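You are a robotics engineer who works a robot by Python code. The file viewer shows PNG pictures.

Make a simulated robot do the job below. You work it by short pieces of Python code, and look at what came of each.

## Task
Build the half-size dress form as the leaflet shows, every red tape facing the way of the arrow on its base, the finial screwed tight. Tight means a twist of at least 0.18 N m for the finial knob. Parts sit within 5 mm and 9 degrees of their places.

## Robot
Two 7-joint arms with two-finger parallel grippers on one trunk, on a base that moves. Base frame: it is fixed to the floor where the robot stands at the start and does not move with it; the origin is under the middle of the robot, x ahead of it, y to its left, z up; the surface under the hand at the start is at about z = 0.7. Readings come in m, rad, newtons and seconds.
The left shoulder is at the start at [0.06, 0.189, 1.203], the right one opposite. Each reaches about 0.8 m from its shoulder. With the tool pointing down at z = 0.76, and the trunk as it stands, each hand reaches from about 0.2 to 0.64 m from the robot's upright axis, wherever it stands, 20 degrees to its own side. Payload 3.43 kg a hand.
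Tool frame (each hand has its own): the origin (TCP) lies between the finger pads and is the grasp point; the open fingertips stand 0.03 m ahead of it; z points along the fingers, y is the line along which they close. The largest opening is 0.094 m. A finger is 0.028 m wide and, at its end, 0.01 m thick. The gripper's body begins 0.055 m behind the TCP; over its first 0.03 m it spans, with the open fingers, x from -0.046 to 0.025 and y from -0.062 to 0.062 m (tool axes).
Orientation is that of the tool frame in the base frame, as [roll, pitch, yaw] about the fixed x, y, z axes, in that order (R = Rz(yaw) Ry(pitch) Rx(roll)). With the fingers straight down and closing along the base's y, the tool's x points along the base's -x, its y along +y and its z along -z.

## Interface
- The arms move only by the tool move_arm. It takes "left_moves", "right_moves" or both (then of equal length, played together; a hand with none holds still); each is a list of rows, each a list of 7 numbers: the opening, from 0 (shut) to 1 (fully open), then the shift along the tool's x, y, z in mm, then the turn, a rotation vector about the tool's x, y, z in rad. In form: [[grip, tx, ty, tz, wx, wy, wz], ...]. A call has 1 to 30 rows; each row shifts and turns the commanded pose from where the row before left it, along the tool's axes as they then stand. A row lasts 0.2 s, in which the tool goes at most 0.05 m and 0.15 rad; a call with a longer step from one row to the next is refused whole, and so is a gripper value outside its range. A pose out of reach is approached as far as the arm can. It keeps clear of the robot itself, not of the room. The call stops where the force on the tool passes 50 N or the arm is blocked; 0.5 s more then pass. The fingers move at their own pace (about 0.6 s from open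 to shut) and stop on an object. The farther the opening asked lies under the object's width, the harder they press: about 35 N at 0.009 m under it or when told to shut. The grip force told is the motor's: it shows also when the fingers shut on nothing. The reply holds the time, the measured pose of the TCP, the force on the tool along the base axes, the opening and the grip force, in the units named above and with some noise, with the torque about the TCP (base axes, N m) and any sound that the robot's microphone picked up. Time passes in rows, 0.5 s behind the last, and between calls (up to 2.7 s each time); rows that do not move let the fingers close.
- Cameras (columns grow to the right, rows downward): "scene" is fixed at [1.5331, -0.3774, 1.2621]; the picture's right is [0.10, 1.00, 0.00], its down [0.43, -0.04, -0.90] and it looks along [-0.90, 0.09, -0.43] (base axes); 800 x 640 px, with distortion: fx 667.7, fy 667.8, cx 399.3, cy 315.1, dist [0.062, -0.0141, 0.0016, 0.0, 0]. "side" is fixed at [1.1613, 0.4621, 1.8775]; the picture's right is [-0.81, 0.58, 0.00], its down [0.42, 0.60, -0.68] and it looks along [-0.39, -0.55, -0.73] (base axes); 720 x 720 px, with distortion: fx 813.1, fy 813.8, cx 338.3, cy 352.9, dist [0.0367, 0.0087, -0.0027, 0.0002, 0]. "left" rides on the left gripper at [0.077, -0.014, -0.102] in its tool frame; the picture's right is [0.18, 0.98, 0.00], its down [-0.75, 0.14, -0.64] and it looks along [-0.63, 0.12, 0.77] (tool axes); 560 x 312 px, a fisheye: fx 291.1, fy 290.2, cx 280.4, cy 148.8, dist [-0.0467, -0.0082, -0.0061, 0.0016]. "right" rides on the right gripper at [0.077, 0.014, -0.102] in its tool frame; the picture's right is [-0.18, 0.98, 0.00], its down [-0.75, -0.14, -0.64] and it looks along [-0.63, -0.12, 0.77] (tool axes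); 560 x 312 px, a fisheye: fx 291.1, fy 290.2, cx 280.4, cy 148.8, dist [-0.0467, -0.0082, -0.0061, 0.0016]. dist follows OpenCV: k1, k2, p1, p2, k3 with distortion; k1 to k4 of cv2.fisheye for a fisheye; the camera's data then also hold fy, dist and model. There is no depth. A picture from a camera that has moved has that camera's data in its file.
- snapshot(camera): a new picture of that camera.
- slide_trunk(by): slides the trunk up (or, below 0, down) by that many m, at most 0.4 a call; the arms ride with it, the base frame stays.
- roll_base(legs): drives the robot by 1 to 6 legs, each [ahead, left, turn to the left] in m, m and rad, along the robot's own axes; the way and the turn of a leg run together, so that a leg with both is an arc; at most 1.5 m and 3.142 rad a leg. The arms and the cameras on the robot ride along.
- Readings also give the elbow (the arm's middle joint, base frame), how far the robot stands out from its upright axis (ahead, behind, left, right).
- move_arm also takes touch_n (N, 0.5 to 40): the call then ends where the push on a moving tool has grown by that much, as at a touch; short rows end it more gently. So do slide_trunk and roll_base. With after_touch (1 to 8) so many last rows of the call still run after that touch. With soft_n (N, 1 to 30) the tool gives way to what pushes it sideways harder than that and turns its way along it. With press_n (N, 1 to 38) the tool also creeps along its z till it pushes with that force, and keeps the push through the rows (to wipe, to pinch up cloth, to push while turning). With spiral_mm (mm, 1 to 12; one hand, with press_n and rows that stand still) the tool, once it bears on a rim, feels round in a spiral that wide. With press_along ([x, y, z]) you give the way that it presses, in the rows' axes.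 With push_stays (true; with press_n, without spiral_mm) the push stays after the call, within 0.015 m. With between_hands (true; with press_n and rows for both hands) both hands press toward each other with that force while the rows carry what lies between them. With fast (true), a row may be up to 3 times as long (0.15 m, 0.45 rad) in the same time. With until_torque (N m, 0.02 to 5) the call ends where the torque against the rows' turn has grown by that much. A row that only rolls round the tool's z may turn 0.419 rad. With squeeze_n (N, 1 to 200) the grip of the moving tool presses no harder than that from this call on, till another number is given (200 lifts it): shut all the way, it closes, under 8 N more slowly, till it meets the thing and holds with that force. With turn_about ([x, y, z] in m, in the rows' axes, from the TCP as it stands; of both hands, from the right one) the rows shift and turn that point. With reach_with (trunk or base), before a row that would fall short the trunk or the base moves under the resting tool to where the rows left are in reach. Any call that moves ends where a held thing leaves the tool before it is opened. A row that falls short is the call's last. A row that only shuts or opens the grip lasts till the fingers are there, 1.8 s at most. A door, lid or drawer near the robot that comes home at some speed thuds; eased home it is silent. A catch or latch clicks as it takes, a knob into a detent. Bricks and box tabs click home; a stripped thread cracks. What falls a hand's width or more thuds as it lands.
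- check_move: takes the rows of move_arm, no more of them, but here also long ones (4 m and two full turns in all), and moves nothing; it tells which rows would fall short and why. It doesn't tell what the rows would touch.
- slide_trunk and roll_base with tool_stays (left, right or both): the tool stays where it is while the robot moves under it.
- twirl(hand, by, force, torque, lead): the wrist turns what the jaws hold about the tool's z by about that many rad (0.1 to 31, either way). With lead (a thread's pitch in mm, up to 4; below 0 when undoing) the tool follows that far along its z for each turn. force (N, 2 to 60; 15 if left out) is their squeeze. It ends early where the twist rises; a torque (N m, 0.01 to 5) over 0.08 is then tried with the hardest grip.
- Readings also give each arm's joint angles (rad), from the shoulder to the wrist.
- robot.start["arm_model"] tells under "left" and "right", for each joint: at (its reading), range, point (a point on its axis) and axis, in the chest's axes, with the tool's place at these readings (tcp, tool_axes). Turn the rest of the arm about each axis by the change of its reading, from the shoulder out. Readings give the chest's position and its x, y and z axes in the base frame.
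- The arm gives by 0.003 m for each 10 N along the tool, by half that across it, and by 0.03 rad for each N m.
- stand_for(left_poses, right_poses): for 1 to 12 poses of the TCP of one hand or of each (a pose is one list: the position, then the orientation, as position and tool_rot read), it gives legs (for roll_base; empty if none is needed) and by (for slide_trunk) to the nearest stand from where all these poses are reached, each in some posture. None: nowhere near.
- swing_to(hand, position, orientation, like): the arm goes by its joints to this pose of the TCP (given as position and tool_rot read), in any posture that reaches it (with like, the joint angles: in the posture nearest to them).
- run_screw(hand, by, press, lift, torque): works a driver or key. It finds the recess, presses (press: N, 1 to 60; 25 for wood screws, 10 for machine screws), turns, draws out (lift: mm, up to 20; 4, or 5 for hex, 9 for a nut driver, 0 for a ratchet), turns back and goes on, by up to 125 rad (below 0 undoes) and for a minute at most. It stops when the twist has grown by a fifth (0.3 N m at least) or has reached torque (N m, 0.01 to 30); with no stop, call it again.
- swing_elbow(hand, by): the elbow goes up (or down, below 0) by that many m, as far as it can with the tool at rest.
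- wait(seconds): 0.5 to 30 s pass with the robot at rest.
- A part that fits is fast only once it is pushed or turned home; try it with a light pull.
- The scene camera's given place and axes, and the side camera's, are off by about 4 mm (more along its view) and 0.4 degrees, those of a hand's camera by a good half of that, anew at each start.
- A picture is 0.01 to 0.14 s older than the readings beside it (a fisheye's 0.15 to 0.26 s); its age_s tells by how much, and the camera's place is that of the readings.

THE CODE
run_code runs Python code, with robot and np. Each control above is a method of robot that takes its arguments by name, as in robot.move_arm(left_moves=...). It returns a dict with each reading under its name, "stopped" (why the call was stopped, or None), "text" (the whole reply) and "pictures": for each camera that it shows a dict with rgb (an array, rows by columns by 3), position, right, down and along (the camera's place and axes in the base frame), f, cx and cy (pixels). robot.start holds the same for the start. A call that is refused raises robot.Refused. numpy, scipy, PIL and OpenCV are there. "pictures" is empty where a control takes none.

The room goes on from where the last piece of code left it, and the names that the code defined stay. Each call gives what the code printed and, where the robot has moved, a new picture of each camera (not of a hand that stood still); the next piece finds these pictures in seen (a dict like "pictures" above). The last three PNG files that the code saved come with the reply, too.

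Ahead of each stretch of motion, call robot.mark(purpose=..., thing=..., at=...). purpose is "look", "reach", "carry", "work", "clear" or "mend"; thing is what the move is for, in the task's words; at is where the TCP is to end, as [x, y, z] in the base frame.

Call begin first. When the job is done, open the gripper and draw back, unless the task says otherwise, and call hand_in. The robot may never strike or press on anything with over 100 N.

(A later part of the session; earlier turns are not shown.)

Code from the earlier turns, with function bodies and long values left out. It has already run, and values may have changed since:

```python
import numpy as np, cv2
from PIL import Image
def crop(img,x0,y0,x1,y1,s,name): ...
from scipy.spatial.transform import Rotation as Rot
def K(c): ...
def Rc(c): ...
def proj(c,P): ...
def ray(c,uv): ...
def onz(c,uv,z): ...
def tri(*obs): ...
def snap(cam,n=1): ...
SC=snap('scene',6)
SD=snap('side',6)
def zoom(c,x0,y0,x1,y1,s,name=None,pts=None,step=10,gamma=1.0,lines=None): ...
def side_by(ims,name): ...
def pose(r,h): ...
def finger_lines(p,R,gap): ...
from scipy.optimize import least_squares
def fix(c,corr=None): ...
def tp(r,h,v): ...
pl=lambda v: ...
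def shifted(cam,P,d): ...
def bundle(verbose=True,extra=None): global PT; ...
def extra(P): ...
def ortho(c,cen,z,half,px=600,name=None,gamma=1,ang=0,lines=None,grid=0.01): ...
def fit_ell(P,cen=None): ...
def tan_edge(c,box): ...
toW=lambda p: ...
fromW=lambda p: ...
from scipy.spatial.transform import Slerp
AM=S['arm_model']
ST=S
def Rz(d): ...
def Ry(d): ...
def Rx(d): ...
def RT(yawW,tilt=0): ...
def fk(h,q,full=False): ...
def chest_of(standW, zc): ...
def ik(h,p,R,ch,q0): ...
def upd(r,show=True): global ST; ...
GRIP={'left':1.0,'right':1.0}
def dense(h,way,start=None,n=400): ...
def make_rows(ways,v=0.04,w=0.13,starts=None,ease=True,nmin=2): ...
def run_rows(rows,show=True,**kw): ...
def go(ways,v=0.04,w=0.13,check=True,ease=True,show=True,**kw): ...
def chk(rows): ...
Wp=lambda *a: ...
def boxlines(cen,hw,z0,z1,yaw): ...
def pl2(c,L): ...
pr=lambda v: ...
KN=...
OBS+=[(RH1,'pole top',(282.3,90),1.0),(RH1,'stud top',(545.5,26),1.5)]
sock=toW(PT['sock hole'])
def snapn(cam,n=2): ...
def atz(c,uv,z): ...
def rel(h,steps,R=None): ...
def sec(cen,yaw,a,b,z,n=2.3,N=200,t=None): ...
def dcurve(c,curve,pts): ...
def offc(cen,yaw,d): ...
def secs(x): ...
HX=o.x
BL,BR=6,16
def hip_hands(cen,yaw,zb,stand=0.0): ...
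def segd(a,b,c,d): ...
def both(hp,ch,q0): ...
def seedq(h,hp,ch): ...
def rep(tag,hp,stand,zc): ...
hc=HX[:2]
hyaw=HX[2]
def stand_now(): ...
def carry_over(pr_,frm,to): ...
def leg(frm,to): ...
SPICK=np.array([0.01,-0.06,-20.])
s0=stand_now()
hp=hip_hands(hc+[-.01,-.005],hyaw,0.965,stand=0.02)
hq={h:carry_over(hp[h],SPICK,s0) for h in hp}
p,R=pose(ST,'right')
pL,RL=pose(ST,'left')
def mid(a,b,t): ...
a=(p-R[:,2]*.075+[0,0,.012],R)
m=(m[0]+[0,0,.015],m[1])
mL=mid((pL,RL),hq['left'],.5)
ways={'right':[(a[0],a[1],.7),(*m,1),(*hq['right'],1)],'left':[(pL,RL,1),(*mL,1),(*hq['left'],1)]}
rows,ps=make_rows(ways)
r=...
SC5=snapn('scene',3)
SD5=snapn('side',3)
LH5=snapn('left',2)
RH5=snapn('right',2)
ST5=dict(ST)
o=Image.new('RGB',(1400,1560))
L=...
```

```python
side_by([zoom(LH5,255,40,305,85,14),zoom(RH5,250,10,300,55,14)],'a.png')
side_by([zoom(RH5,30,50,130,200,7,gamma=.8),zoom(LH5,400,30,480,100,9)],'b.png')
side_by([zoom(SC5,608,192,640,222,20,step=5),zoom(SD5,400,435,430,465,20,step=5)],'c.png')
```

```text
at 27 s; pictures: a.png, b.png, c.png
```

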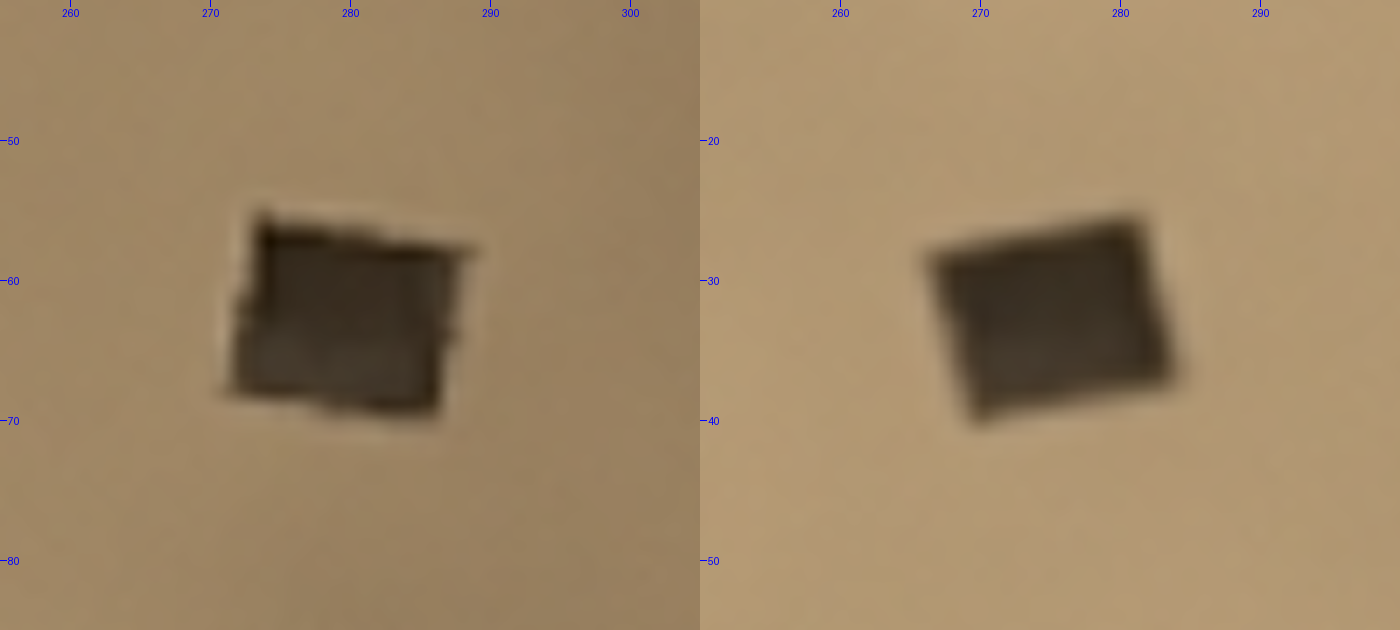

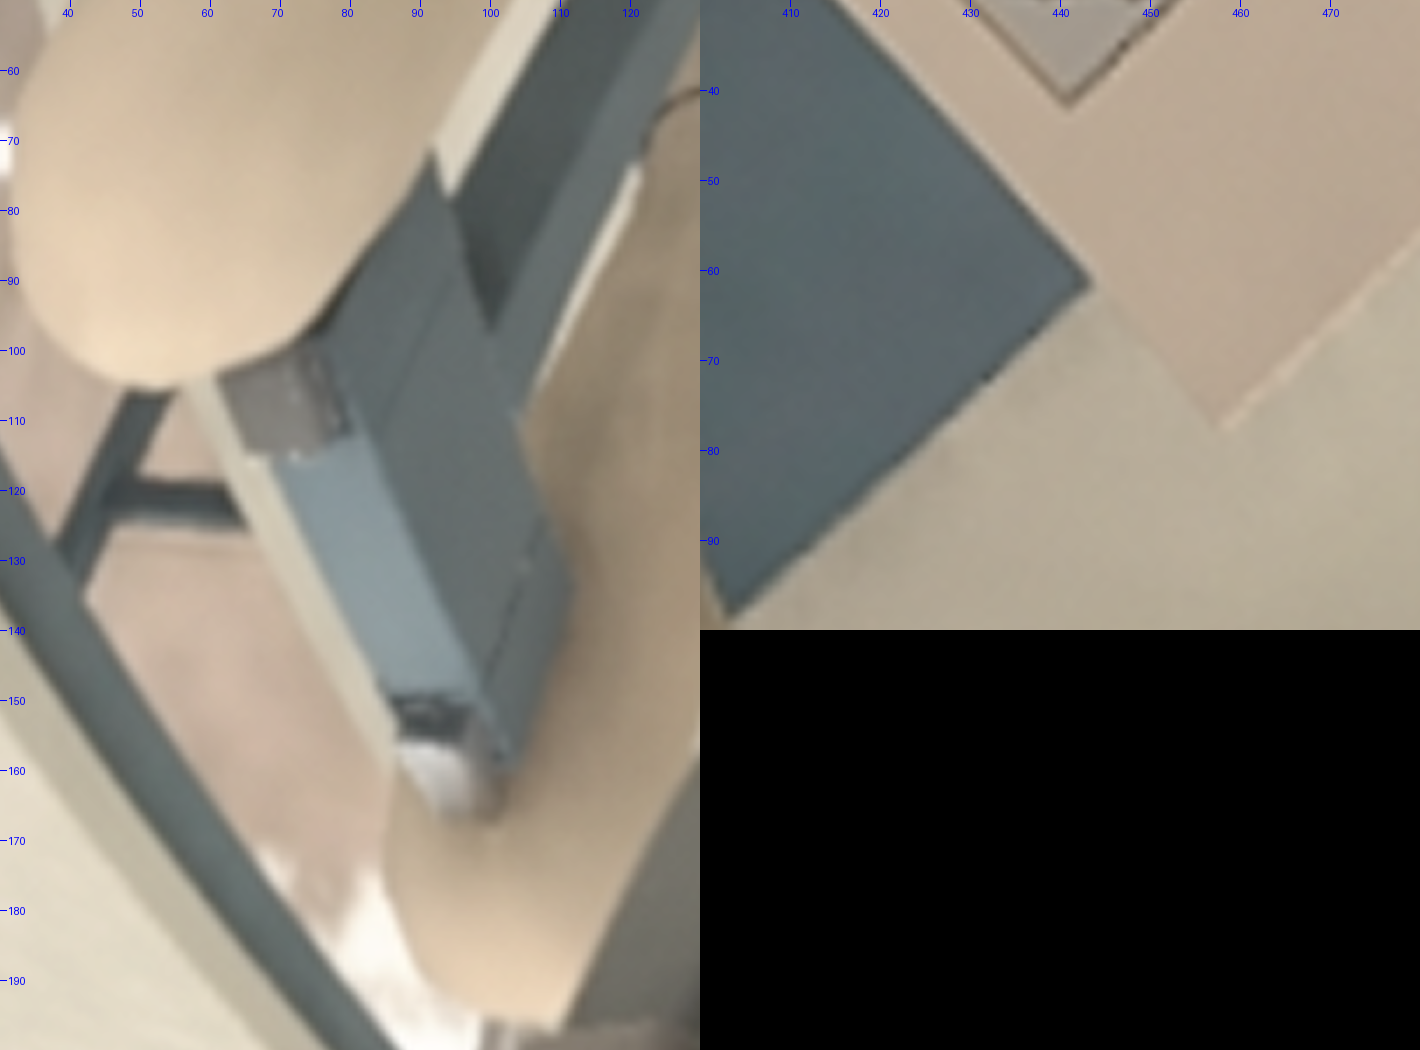

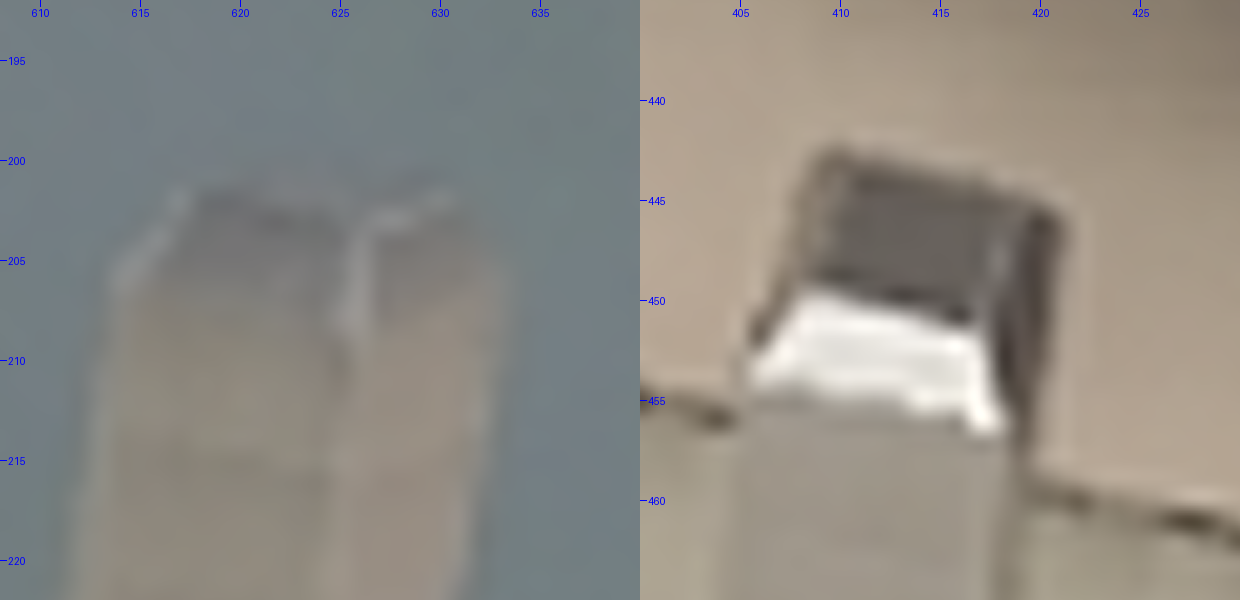

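```python
OBS+=[(LH5,'hip hole',(279.7,62.8),.8),(RH5,'hip hole',(275.2,32.8),.8),(LH5,'lf TR',(457.6,77.8),1.2),(SC5,'pole2',(623.3,201.8),.5),(SD5,'pole2',(413.5,447.2),.5)]
for h in ('left','right'):
    for y in (-.052,.052): P=tp(ST5,h,[0,y,.03]); KN.append((SC5,P,proj(fix(SC5),P)[0]+[-.2,-.3],0.6))
bundle(extra=extra)
for k in ('hip hole','pole2','sock hole','lf TR'): print(k,toW(PT[k]))
z=PT['hip hole'][2]
for c,cs in ((LH5,[(273.2,55.2),(288.4,57.6),(286.2,70.1),(271,68.2)]),(RH5,[(266,28),(281.5,25.3),(284.3,37.4),(269.2,40.4)])):
    q=toW(onz(fix(c),cs,z)); d=np.roll(q,-1,0)-q; print(q.mean(0),np.degrees(np.arctan2(d[:,1],d[:,0]))%90,np.linalg.norm(d,axis=1))
def hand_pts(h,p,R,gap=.094):
    def box(x0,x1,y0,y1,z0,z1,n=4): return np.array(np.meshgrid(np.linspace(x0,x1,n),np.linspace(y0,y1,n+1),np.linspace(z0,z1,n))).reshape(3,-1).T
    s=-1 if h=='left' else 1; g=gap/2
    P=np.r_[box(-.014,.014,g,g+.01,0,.03,3),box(-.014,.014,-g-.01,-g,0,.03,3),box(-.014,.014,g,g+.017,-.055,0,3),box(-.014,.014,-g-.017,-g,-.055,0,3),box(-.025,.025,-.062,.062,-.085,-.055),box(-.025,.025,-.052,.052,-.115,-.085),box(-.046,-.025,-.02,.02,-.105,-.055),box(.06,.097,s*.014-.016,s*.014+.016,-.125,-.085),box(-.04,.04,-.04,.04,-.16,-.12)]
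    return toW(P@R.T+p)
def d_leaf(P):
    a=np.array([.331,.70]); b=np.array([.484,.965]); d=b-a; t=np.clip(((P[:,[0,2]]-a)@d)/(d@d),0,1); e=np.linalg.norm(P[:,[0,2]]-(a+t[:,None]*d),axis=1)
    return np.hypot(e,np.maximum(0,np.maximum(-.0745-P[:,1],P[:,1]-.346))).min()
def d_seg(P,a,b,r):
    a=np.array(a);d=np.array(b)-a; t=np.clip((P-a)@d/(d@d),0,1); return np.linalg.norm(P-(a+t[:,None]*d),axis=1).min()-r
def d_arms(P): return min(d_seg(P,(.575,-.175,.99),(.576,-.18,.76),.02),d_seg(P,(.575,-.298,.99),(.576,-.305,.76),.02))
hc=toW(PT['hip hole'])[:2]
e1=hip_hands(hc,hyaw,.701,stand=.006); e1['right']=hip_hands(hc,hyaw,.701,stand=.008)['right']
m1=hip_hands(hc+[-.004,-.002],hyaw,.80,stand=.008); m1['right']=hip_hands(hc+[-.004,-.002],hyaw,.80,stand=.014)['right']
ways={h:[(*m1[h],1),(*e1[h],1)] for h in e1}
rows,ps=make_rows(ways,v=.035); chk(rows)
for h in ps: print(h,[round(d_leaf(hand_pts(h,*q)),3) for q in ps[h]],[round(d_arms(hand_pts(h,*q)),3) for q in ps[h]])
```

```text
scene [-0.0016  0.0037  0.0042  0.0036  0.0003 -0.0032]
side [ 0.001  -0.0022 -0.0001  0.0008 -0.0055  0.0009]
left [-0.002   0.0007  0.0017  0.0031 -0.0033  0.0008]
right [-0.0005  0.0016  0.003   0.0023 -0.0003 -0.0012]
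  big right stud top [-2.9946  2.0992]
rms 0.4674395450510257
hip hole [ 0.4148 -0.2191  0.8101]
pole2 [0.4419 0.5433 1.0019]
sock hole [0.441  0.545  0.7474]
lf TR [ 0.4824 -0.0741  0.9642]
[ 0.4138 -0.2193  0.8101] [23.3277 25.3929 25.2713 24.0943] [0.0189 0.0185 0.0194 0.0191]
[ 0.4156 -0.2193  0.8101] [22.0486 22.892  24.0442 22.1936] [0.0185 0.0183 0.0187 0.0189]
9 rows: every row is in reach
left [np.float64(0.074), np.float64(0.059), np.float64(0.046), np.float64(0.038), np.float64(0.034), np.float64(0.024), np.float64(0.019), np.float64(0.016), np.float64(0.018)] [np.float64(0.13), np.float64(0.124), np.float64(0.121), np.float64(0.118), np.float64(0.116), np.float64(0.115), np.float64(0.114), np.float64(0.113), np.float64(0.113)]
right [np.float64(0.193), np.float64(0.19), np.float64(0.19), np.float64(0.191), np.float64(0.192), np.float64(0.189), np.float64(0.187), np.float64(0.187), np.float64(0.187)] [np.float64(0.054), np.float64(0.048), np.float64(0.044), np.float64(0.042), np.float64(0.04), np.float64(0.039), np.float64(0.037), np.float64(0.036), np.float64(0.036)]
at 27 s; pictures: scene, side
```

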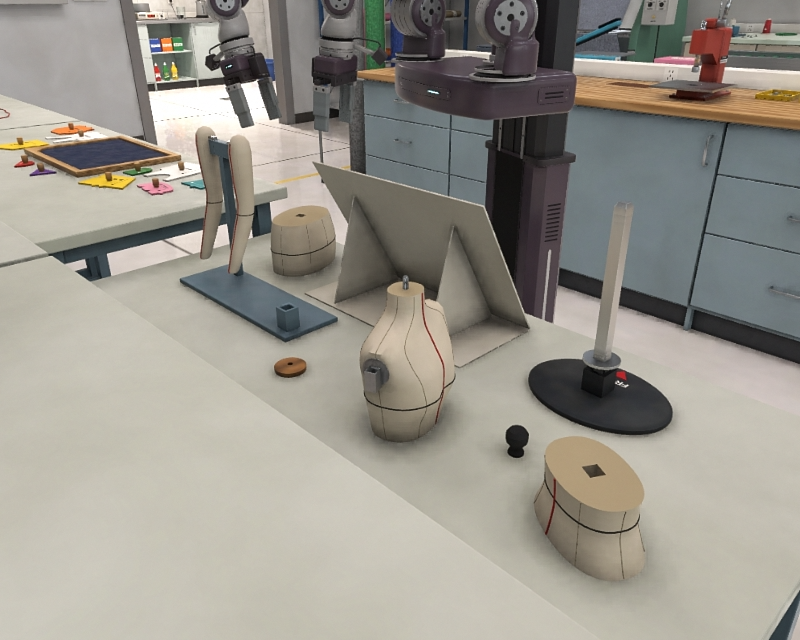

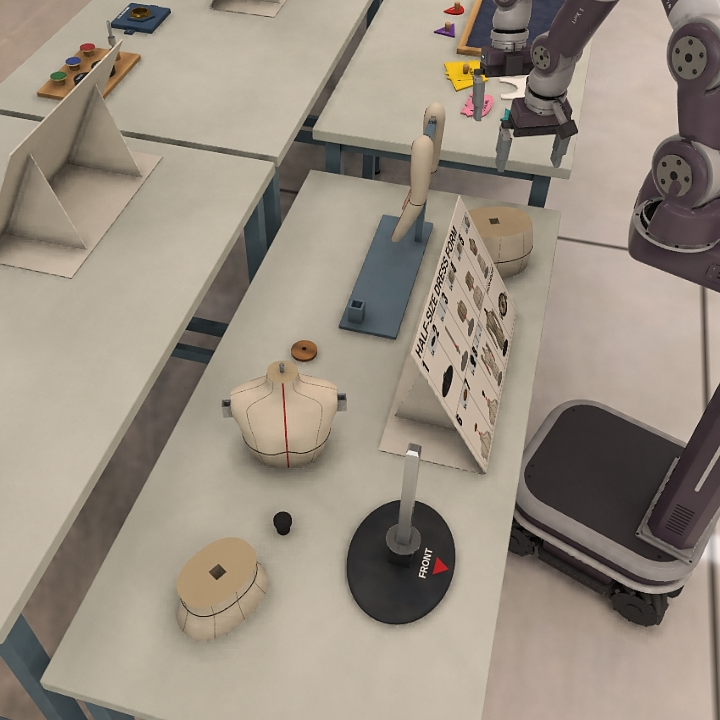

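```python
hyaw=23.0
e1=hip_hands(hc,hyaw,.700,stand=.006); e1['right']=hip_hands(hc,hyaw,.700,stand=.008)['right']
ways={h:[(*m1[h],1),(*e1[h],1)] for h in e1}
robot.mark(purpose='reach',thing='hips',at=e1['right'][0].tolist())
r=go(ways,v=.033)
SC6=snapn('scene',3); SD6=snapn('side',3); LH6=snapn('left',2); RH6=snapn('right',2); ST6=dict(ST)
HX[:2]=hc; HX[2]=hyaw; HX[6]=.8101; HX[9]=.7503
L=list(secs(HX))
o=Image.new('RGB',(1400,1560)); o.paste(zoom(LH6,0,0,560,312,2.5,lines=pl2(LH6,L),step=20),(0,0)); o.paste(zoom(RH6,0,0,560,312,2.5,lines=pl2(RH6,L),step=20),(0,780)); o.save('a.png')
side_by([zoom(SC6,230,140,380,290,5),zoom(SD6,440,150,580,300,5)],'b.png')
```

```text
stopped: None
  | left joints allow a turn about the tool's z of: [2.443, -6.283]
  | right joints allow a turn about the tool's z of: [5.411, -0.524]
left W [ 0.3825 -0.144   0.772 ] z [ 0.04  -0.093 -0.995] x [-0.39   0.915 -0.101] F [-0.2 -0.6  0.4] T [ 0.01 -0.02 -0.02] gap 0.094 gf 0.0 q [-0.386, 0.787, 1.08, 1.121, 0.628, 0.073, -1.061]
right W [ 0.4471 -0.2918  0.7669] z [-0.11   0.251 -0.962] x [ 0.375 -0.885 -0.274] F [-0.8 -0.7 -0.2] T [-0.01 -0.01  0.01] gap 0.0938 gf 0.1 q [-0.171, 1.395, 0.262, 0.976, 0.363, 0.695, -2.452]
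stand W [ 0.0085 -0.0574] -20.16 chest z 1.2068 t 29.4
at 29 s; pictures: scene, right, left, side, a.png, b.png
```

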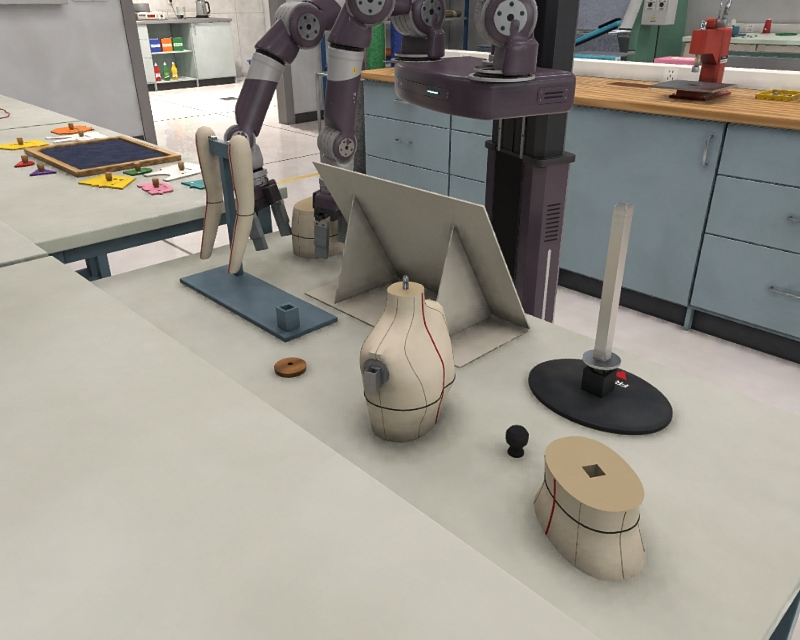

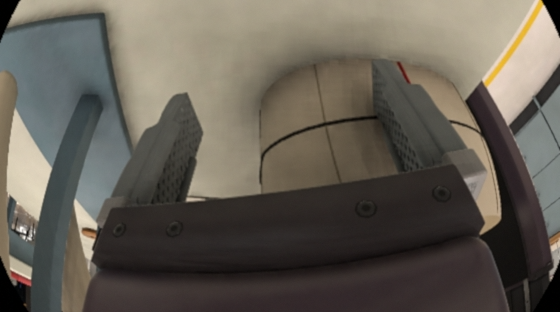

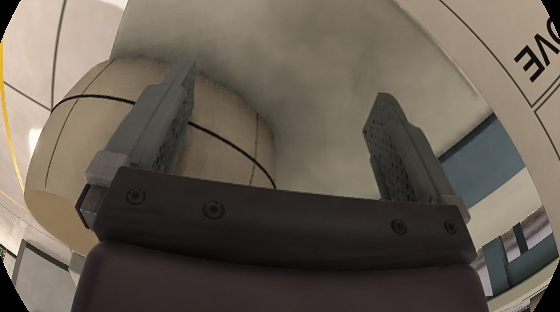

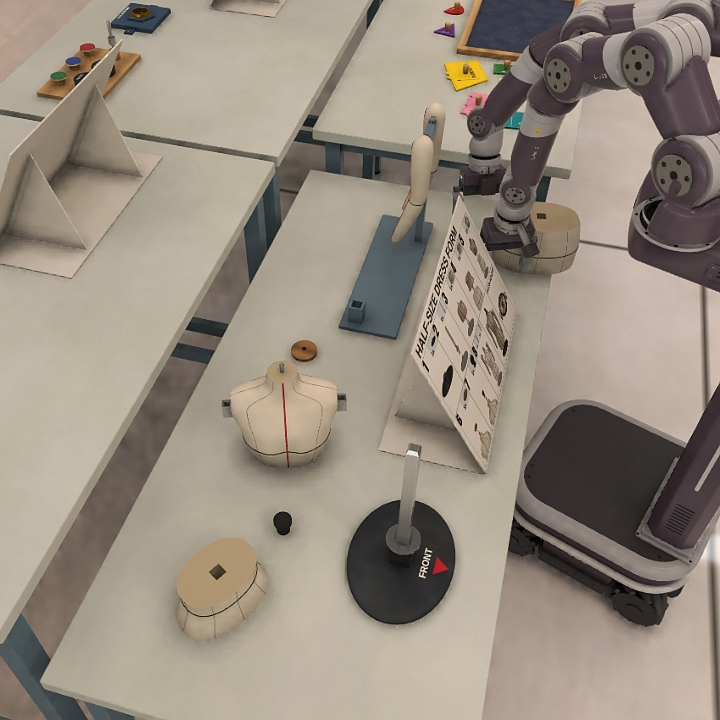

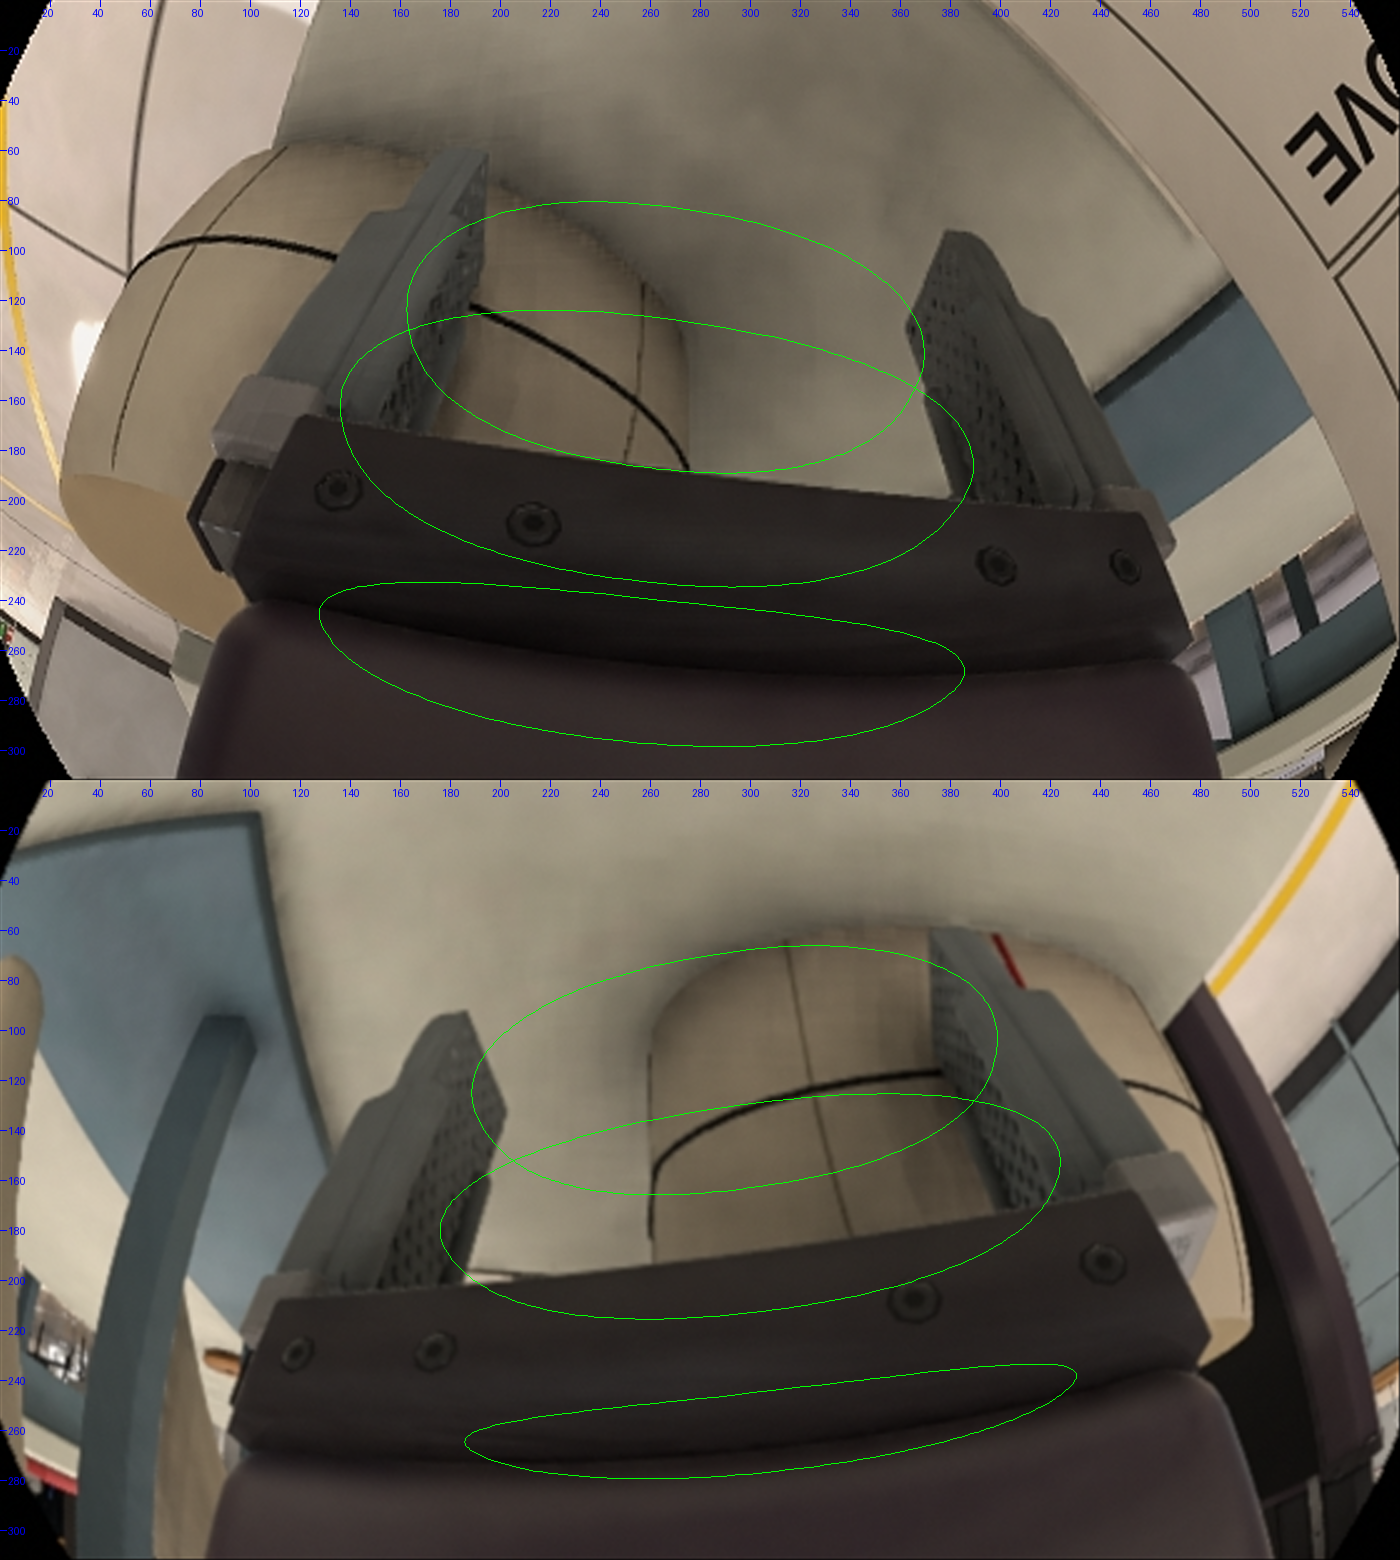

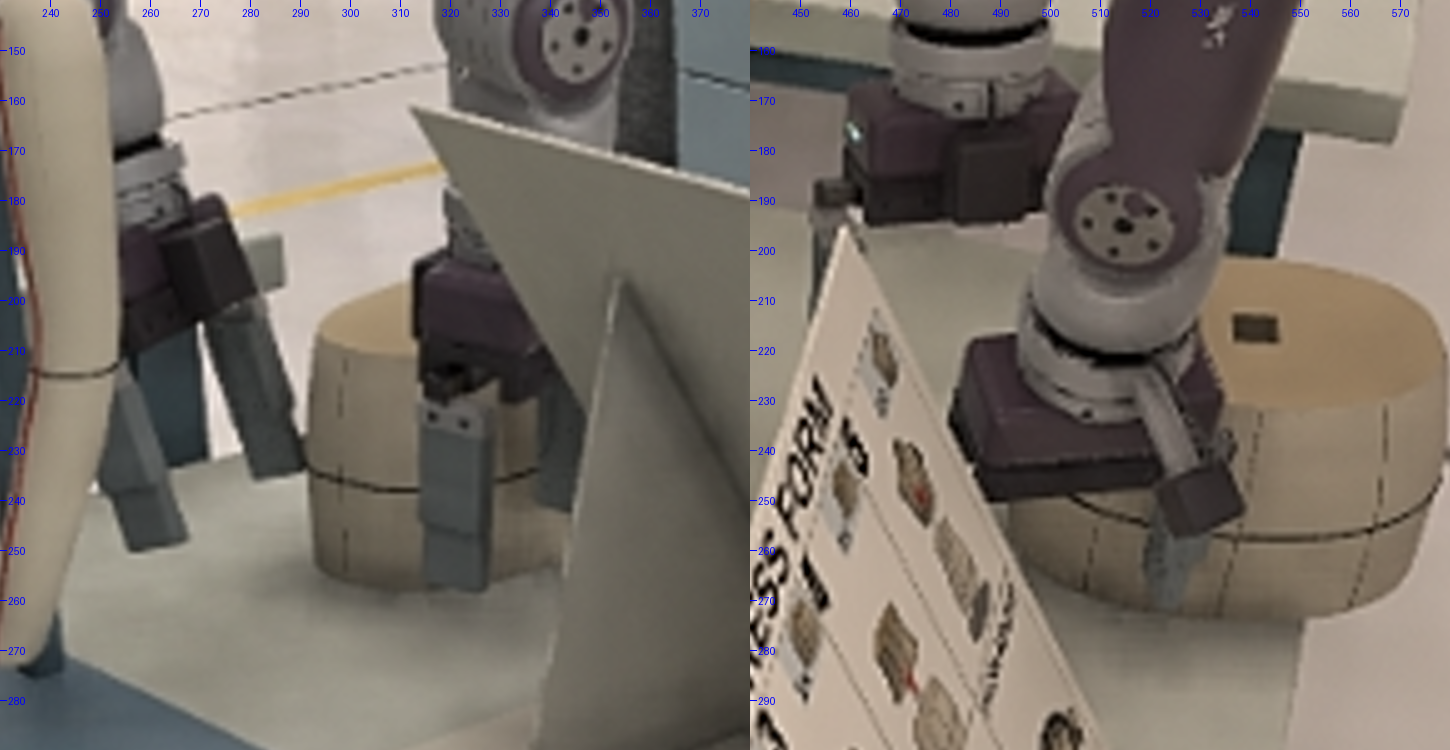

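```python
sc,sd=fix(SC),fix(SD); lh,rh=fix(LH6),fix(RH6)
SD7=snapn('side',4); SC7=snapn('scene',4); LH7=snapn('left',3); RH7=snapn('right',3)
print(toW(onz(sd,(541,215.5),.8101)))
side_by([zoom(SD7,485,190,590,285,8),ortho(SD7,onz(sd,(541,215.5),.8101),.8101,.1,700,ang=np.radians(-51))],'a.png')
zoom(LH7,10,40,290,260,5,'b.png',gamma=.7)
zoom(RH7,240,40,520,260,5,'c.png',gamma=.7)
print(r['text'])
```

```text
[ 0.3215 -0.2626  0.8101]
time: 29.4
left_position: [0.1288, -0.3879, 0.772]
left_tool_rot: [3.141, 0.101, 1.083]
left_ft_force: [-0.6, -0.2, 0.4]
left_ft_torque: [-0.01, -0.02, -0.02]
left_finger_gap: 0.094
left_finger_force: 0.0
left_joint angles: [-0.386, 0.787, 1.08, 1.121, 0.628, 0.073, -1.061]
left_elbow: [0.1441, -0.2954, 1.2401]
right_position: [0.0546, -0.5311, 0.7669]
right_tool_rot: [3.138, 0.278, -2.06]
right_ft_force: [-1.1, 0.2, -0.2]
right_ft_torque: [-0.01, 0.0, 0.01]
right_finger_gap: 0.0938
right_finger_force: 0.1
right_joint angles: [-0.171, 1.395, 0.262, 0.976, 0.363, 0.695, -2.452]
right_elbow: [-0.05, -0.4376, 1.185]
left joints allow a turn about the tool's z of: [2.443, -6.283]
right joints allow a turn about the tool's z of: [5.411, -0.524]
trunk travel left (down, up): [-0.778, 0.212]
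robot x, y, heading: [-0.0393, -0.0427, -1.242]
stands out: [0.576, 0.255, 0.274, 0.265]
chest position: [-0.0415, -0.0474, 1.2068]
chest axes: [[0.3261, -0.9453, -0.0023], [0.9453, 0.3261, 0.0002], [0.0006, -0.0023, 1.0]]
at 29 s; pictures: a.png, b.png, c.png
```

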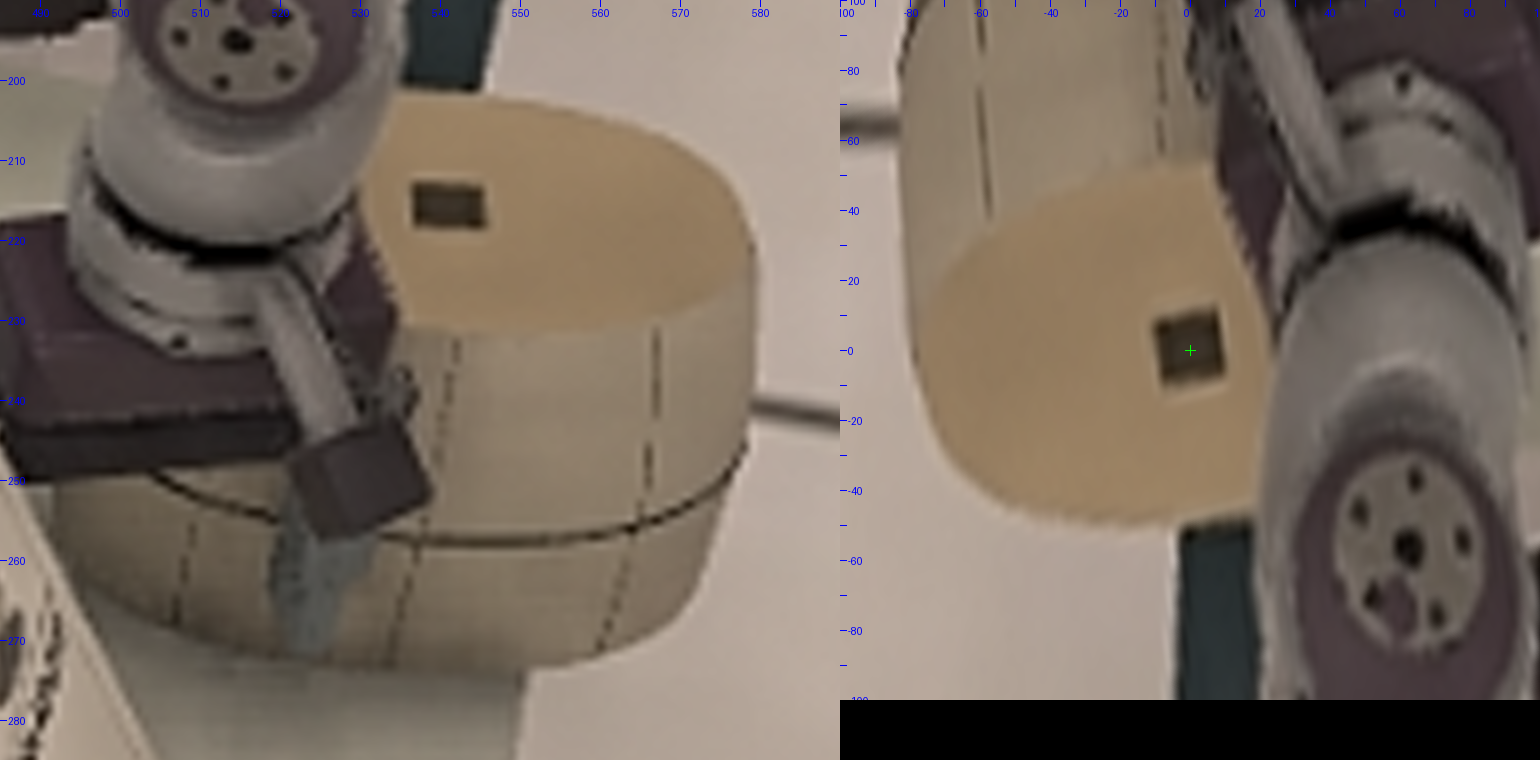

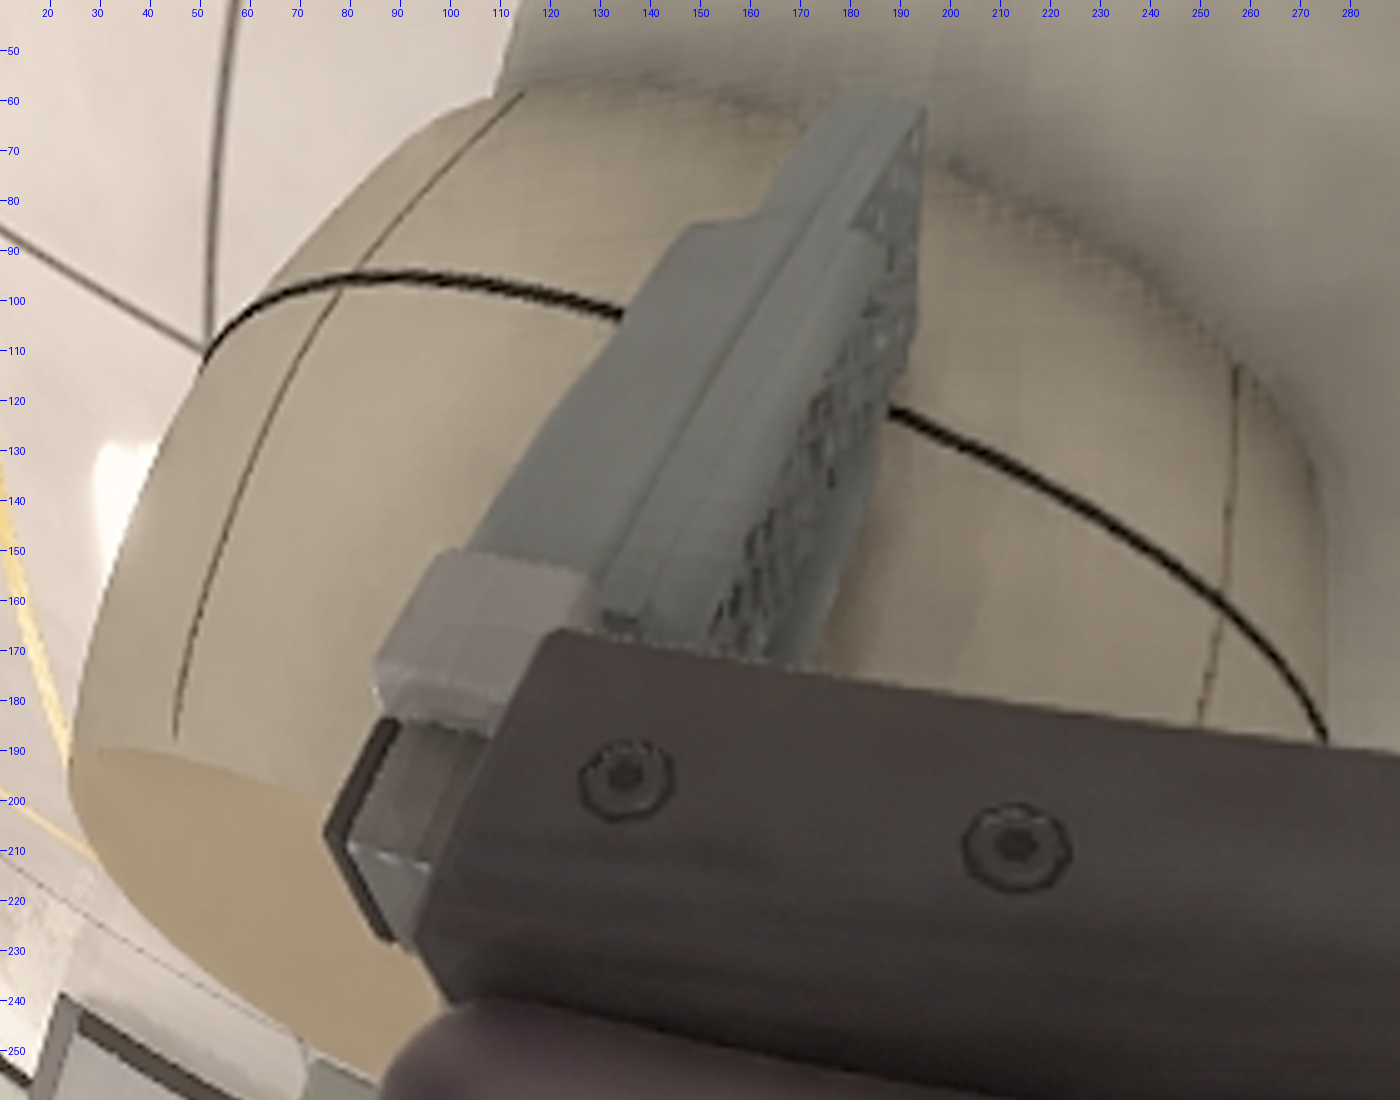

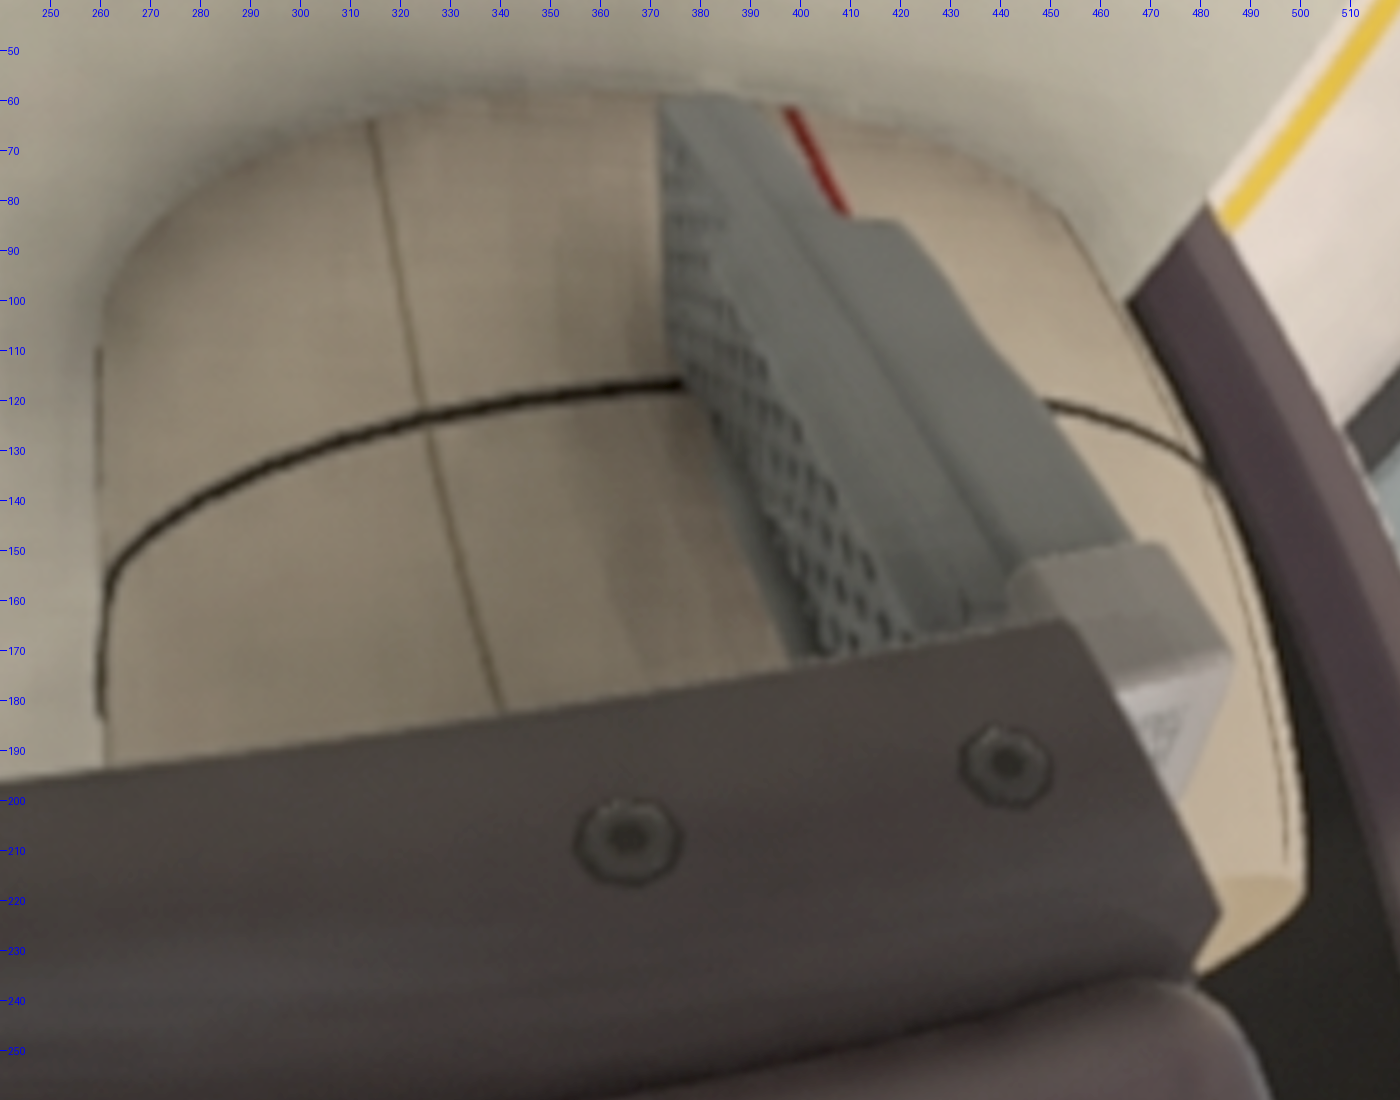

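```python
lh,rh=fix(LH7),fix(RH7)
D=[('T',sd,[(536,201.2),(548,202),(560,204.5),(570,208.5),(576,214),(578.5,221),(575,227),(567,230.5),(555,232),(542,231.8)]),
('T',lh,[(24.5,192),(35,189.7),(50,192),(73,199.5),(26,204),(35,216.5),(50,233),(70,248.5)]),
('T',rh,[(484,215.7),(495,215),(501,217.5),(492,227),(481,234.5)]),
('T',sc,[(292.5,207.5),(297,202.5),(305,198.3),(300,210),(310,210.7)]),
('B',sd,[(504,248.8),(510,252),(520,255),(537.5,257.5),(550,257.7),(565,255.7),(574,251.7)]),
('B',lh,[(51,112),(60,101.5),(70,97),(88,95),(110,97.7),(134,103),(189,122),(210,132),(235,147),(254,160),(268,174.5),(275,187)]),
('B',rh,[(260,172),(262,157),(275,143.5),(300,131.5),(325,123.7),(350,119),(376,116.7),(450,121),(468,125.5),(480,132.5)]),
('B',sc,[(291.5,233.5),(298.7,236.2),(312,238),(330,237)]),
('O',sd,[(495,263),(506.7,268.3),(533.3,273.3),(550,273.7),(559.7,271.7),(568,267.5)]),
('O',lh,[(114.5,58.5),(140,58.5),(160,63),(210,77),(235,92),(257.6,112.5),(270,127)]),
('O',rh,[(262,97),(280,76.5),(314,63.5),(345,58.5),(398,61.5),(430,69),(451,81)]),
('O',sc,[(293.5,253),(299,256),(312,258),(330,256.5)])]
def secs2(x):
    cen=x[:2]; yaw=x[2]; n=x[3]
    return dict(T=sec(offc(cen,yaw,x[12]),yaw,x[4],x[5],x[6],n,N=300),B=sec(offc(cen,yaw,x[13]),yaw,x[7],x[8],x[9],n,N=300),O=sec(offc(cen,yaw,x[14]),yaw,x[10],x[11],0.7005,n,N=300))
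def r(x):
    s=secs2(x); e=[dcurve(c,s[k],p)/(1 if c['model']=='radial' else 2.5) for k,c,p in D]
    return np.r_[np.concatenate(e),(proj(sd,fromW([x[0],x[1],x[6]]))[0]-[541,215.6])*3,(x[6]-.8101)/.001,(x[3]-2.26)/.1,(x[4]-.0775)/.001,(x[5]-.051)/.001]
x0=HX.copy(); x0[:3]=[.3215,-.2626,10.5]
o=least_squares(r,x0,x_scale=[.01,.01,10,1]+[.01]*11,loss='soft_l1'); print(o.x,np.sqrt(np.mean(o.fun**2))); HX2=o.x
L=list(secs2(HX2).values())
im=Image.new('RGB',(1400,1560)); im.paste(zoom(LH7,0,0,560,312,2.5,lines=pl2(LH7,L),step=20),(0,0)); im.paste(zoom(RH7,0,0,560,312,2.5,lines=pl2(RH7,L),step=20),(0,780)); im.save('a.png')
def to_hip(P,x=None):
    x=HX2 if x is None else x
    return (np.atleast_2d(P)-[x[0],x[1],0])@Rz(x[2])
B=to_hip(toW(secs2(HX2)['B']))
for h in ('left','right'):
    for y in (-.047,-.057,.047,.057):
        q=to_hip(toW(tp(ST,h,[-.014,y,.03])))[0]; print(h,y,q,round(np.linalg.norm(B[:,:2]-q[:2],axis=1).min(),4))
```

```text
[ 0.3224 -0.2594  8.0953  2.2815  0.0774  0.051   0.8121  0.1258  0.0489  0.7469  0.1261  0.0516  0.0034  0.0098  0.0084] 2.7957282529119483
left -0.047 [0.0348 0.0772 0.7435] 0.0197
left -0.057 [0.0251 0.0746 0.7435] 0.0166
left 0.047 [0.1256 0.1015 0.7436] 0.0641
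left 0.057 [0.1353 0.1041 0.7436] 0.0706
right -0.047 [ 0.1587 -0.0166  0.7417] 0.0379
right -0.057 [ 0.1683 -0.0141  0.7417] 0.0461
right 0.047 [ 0.0679 -0.0408  0.7421] 0.0073
right 0.057 [ 0.0582 -0.0434  0.7421] 0.0081
at 29 s; pictures: a.png
```

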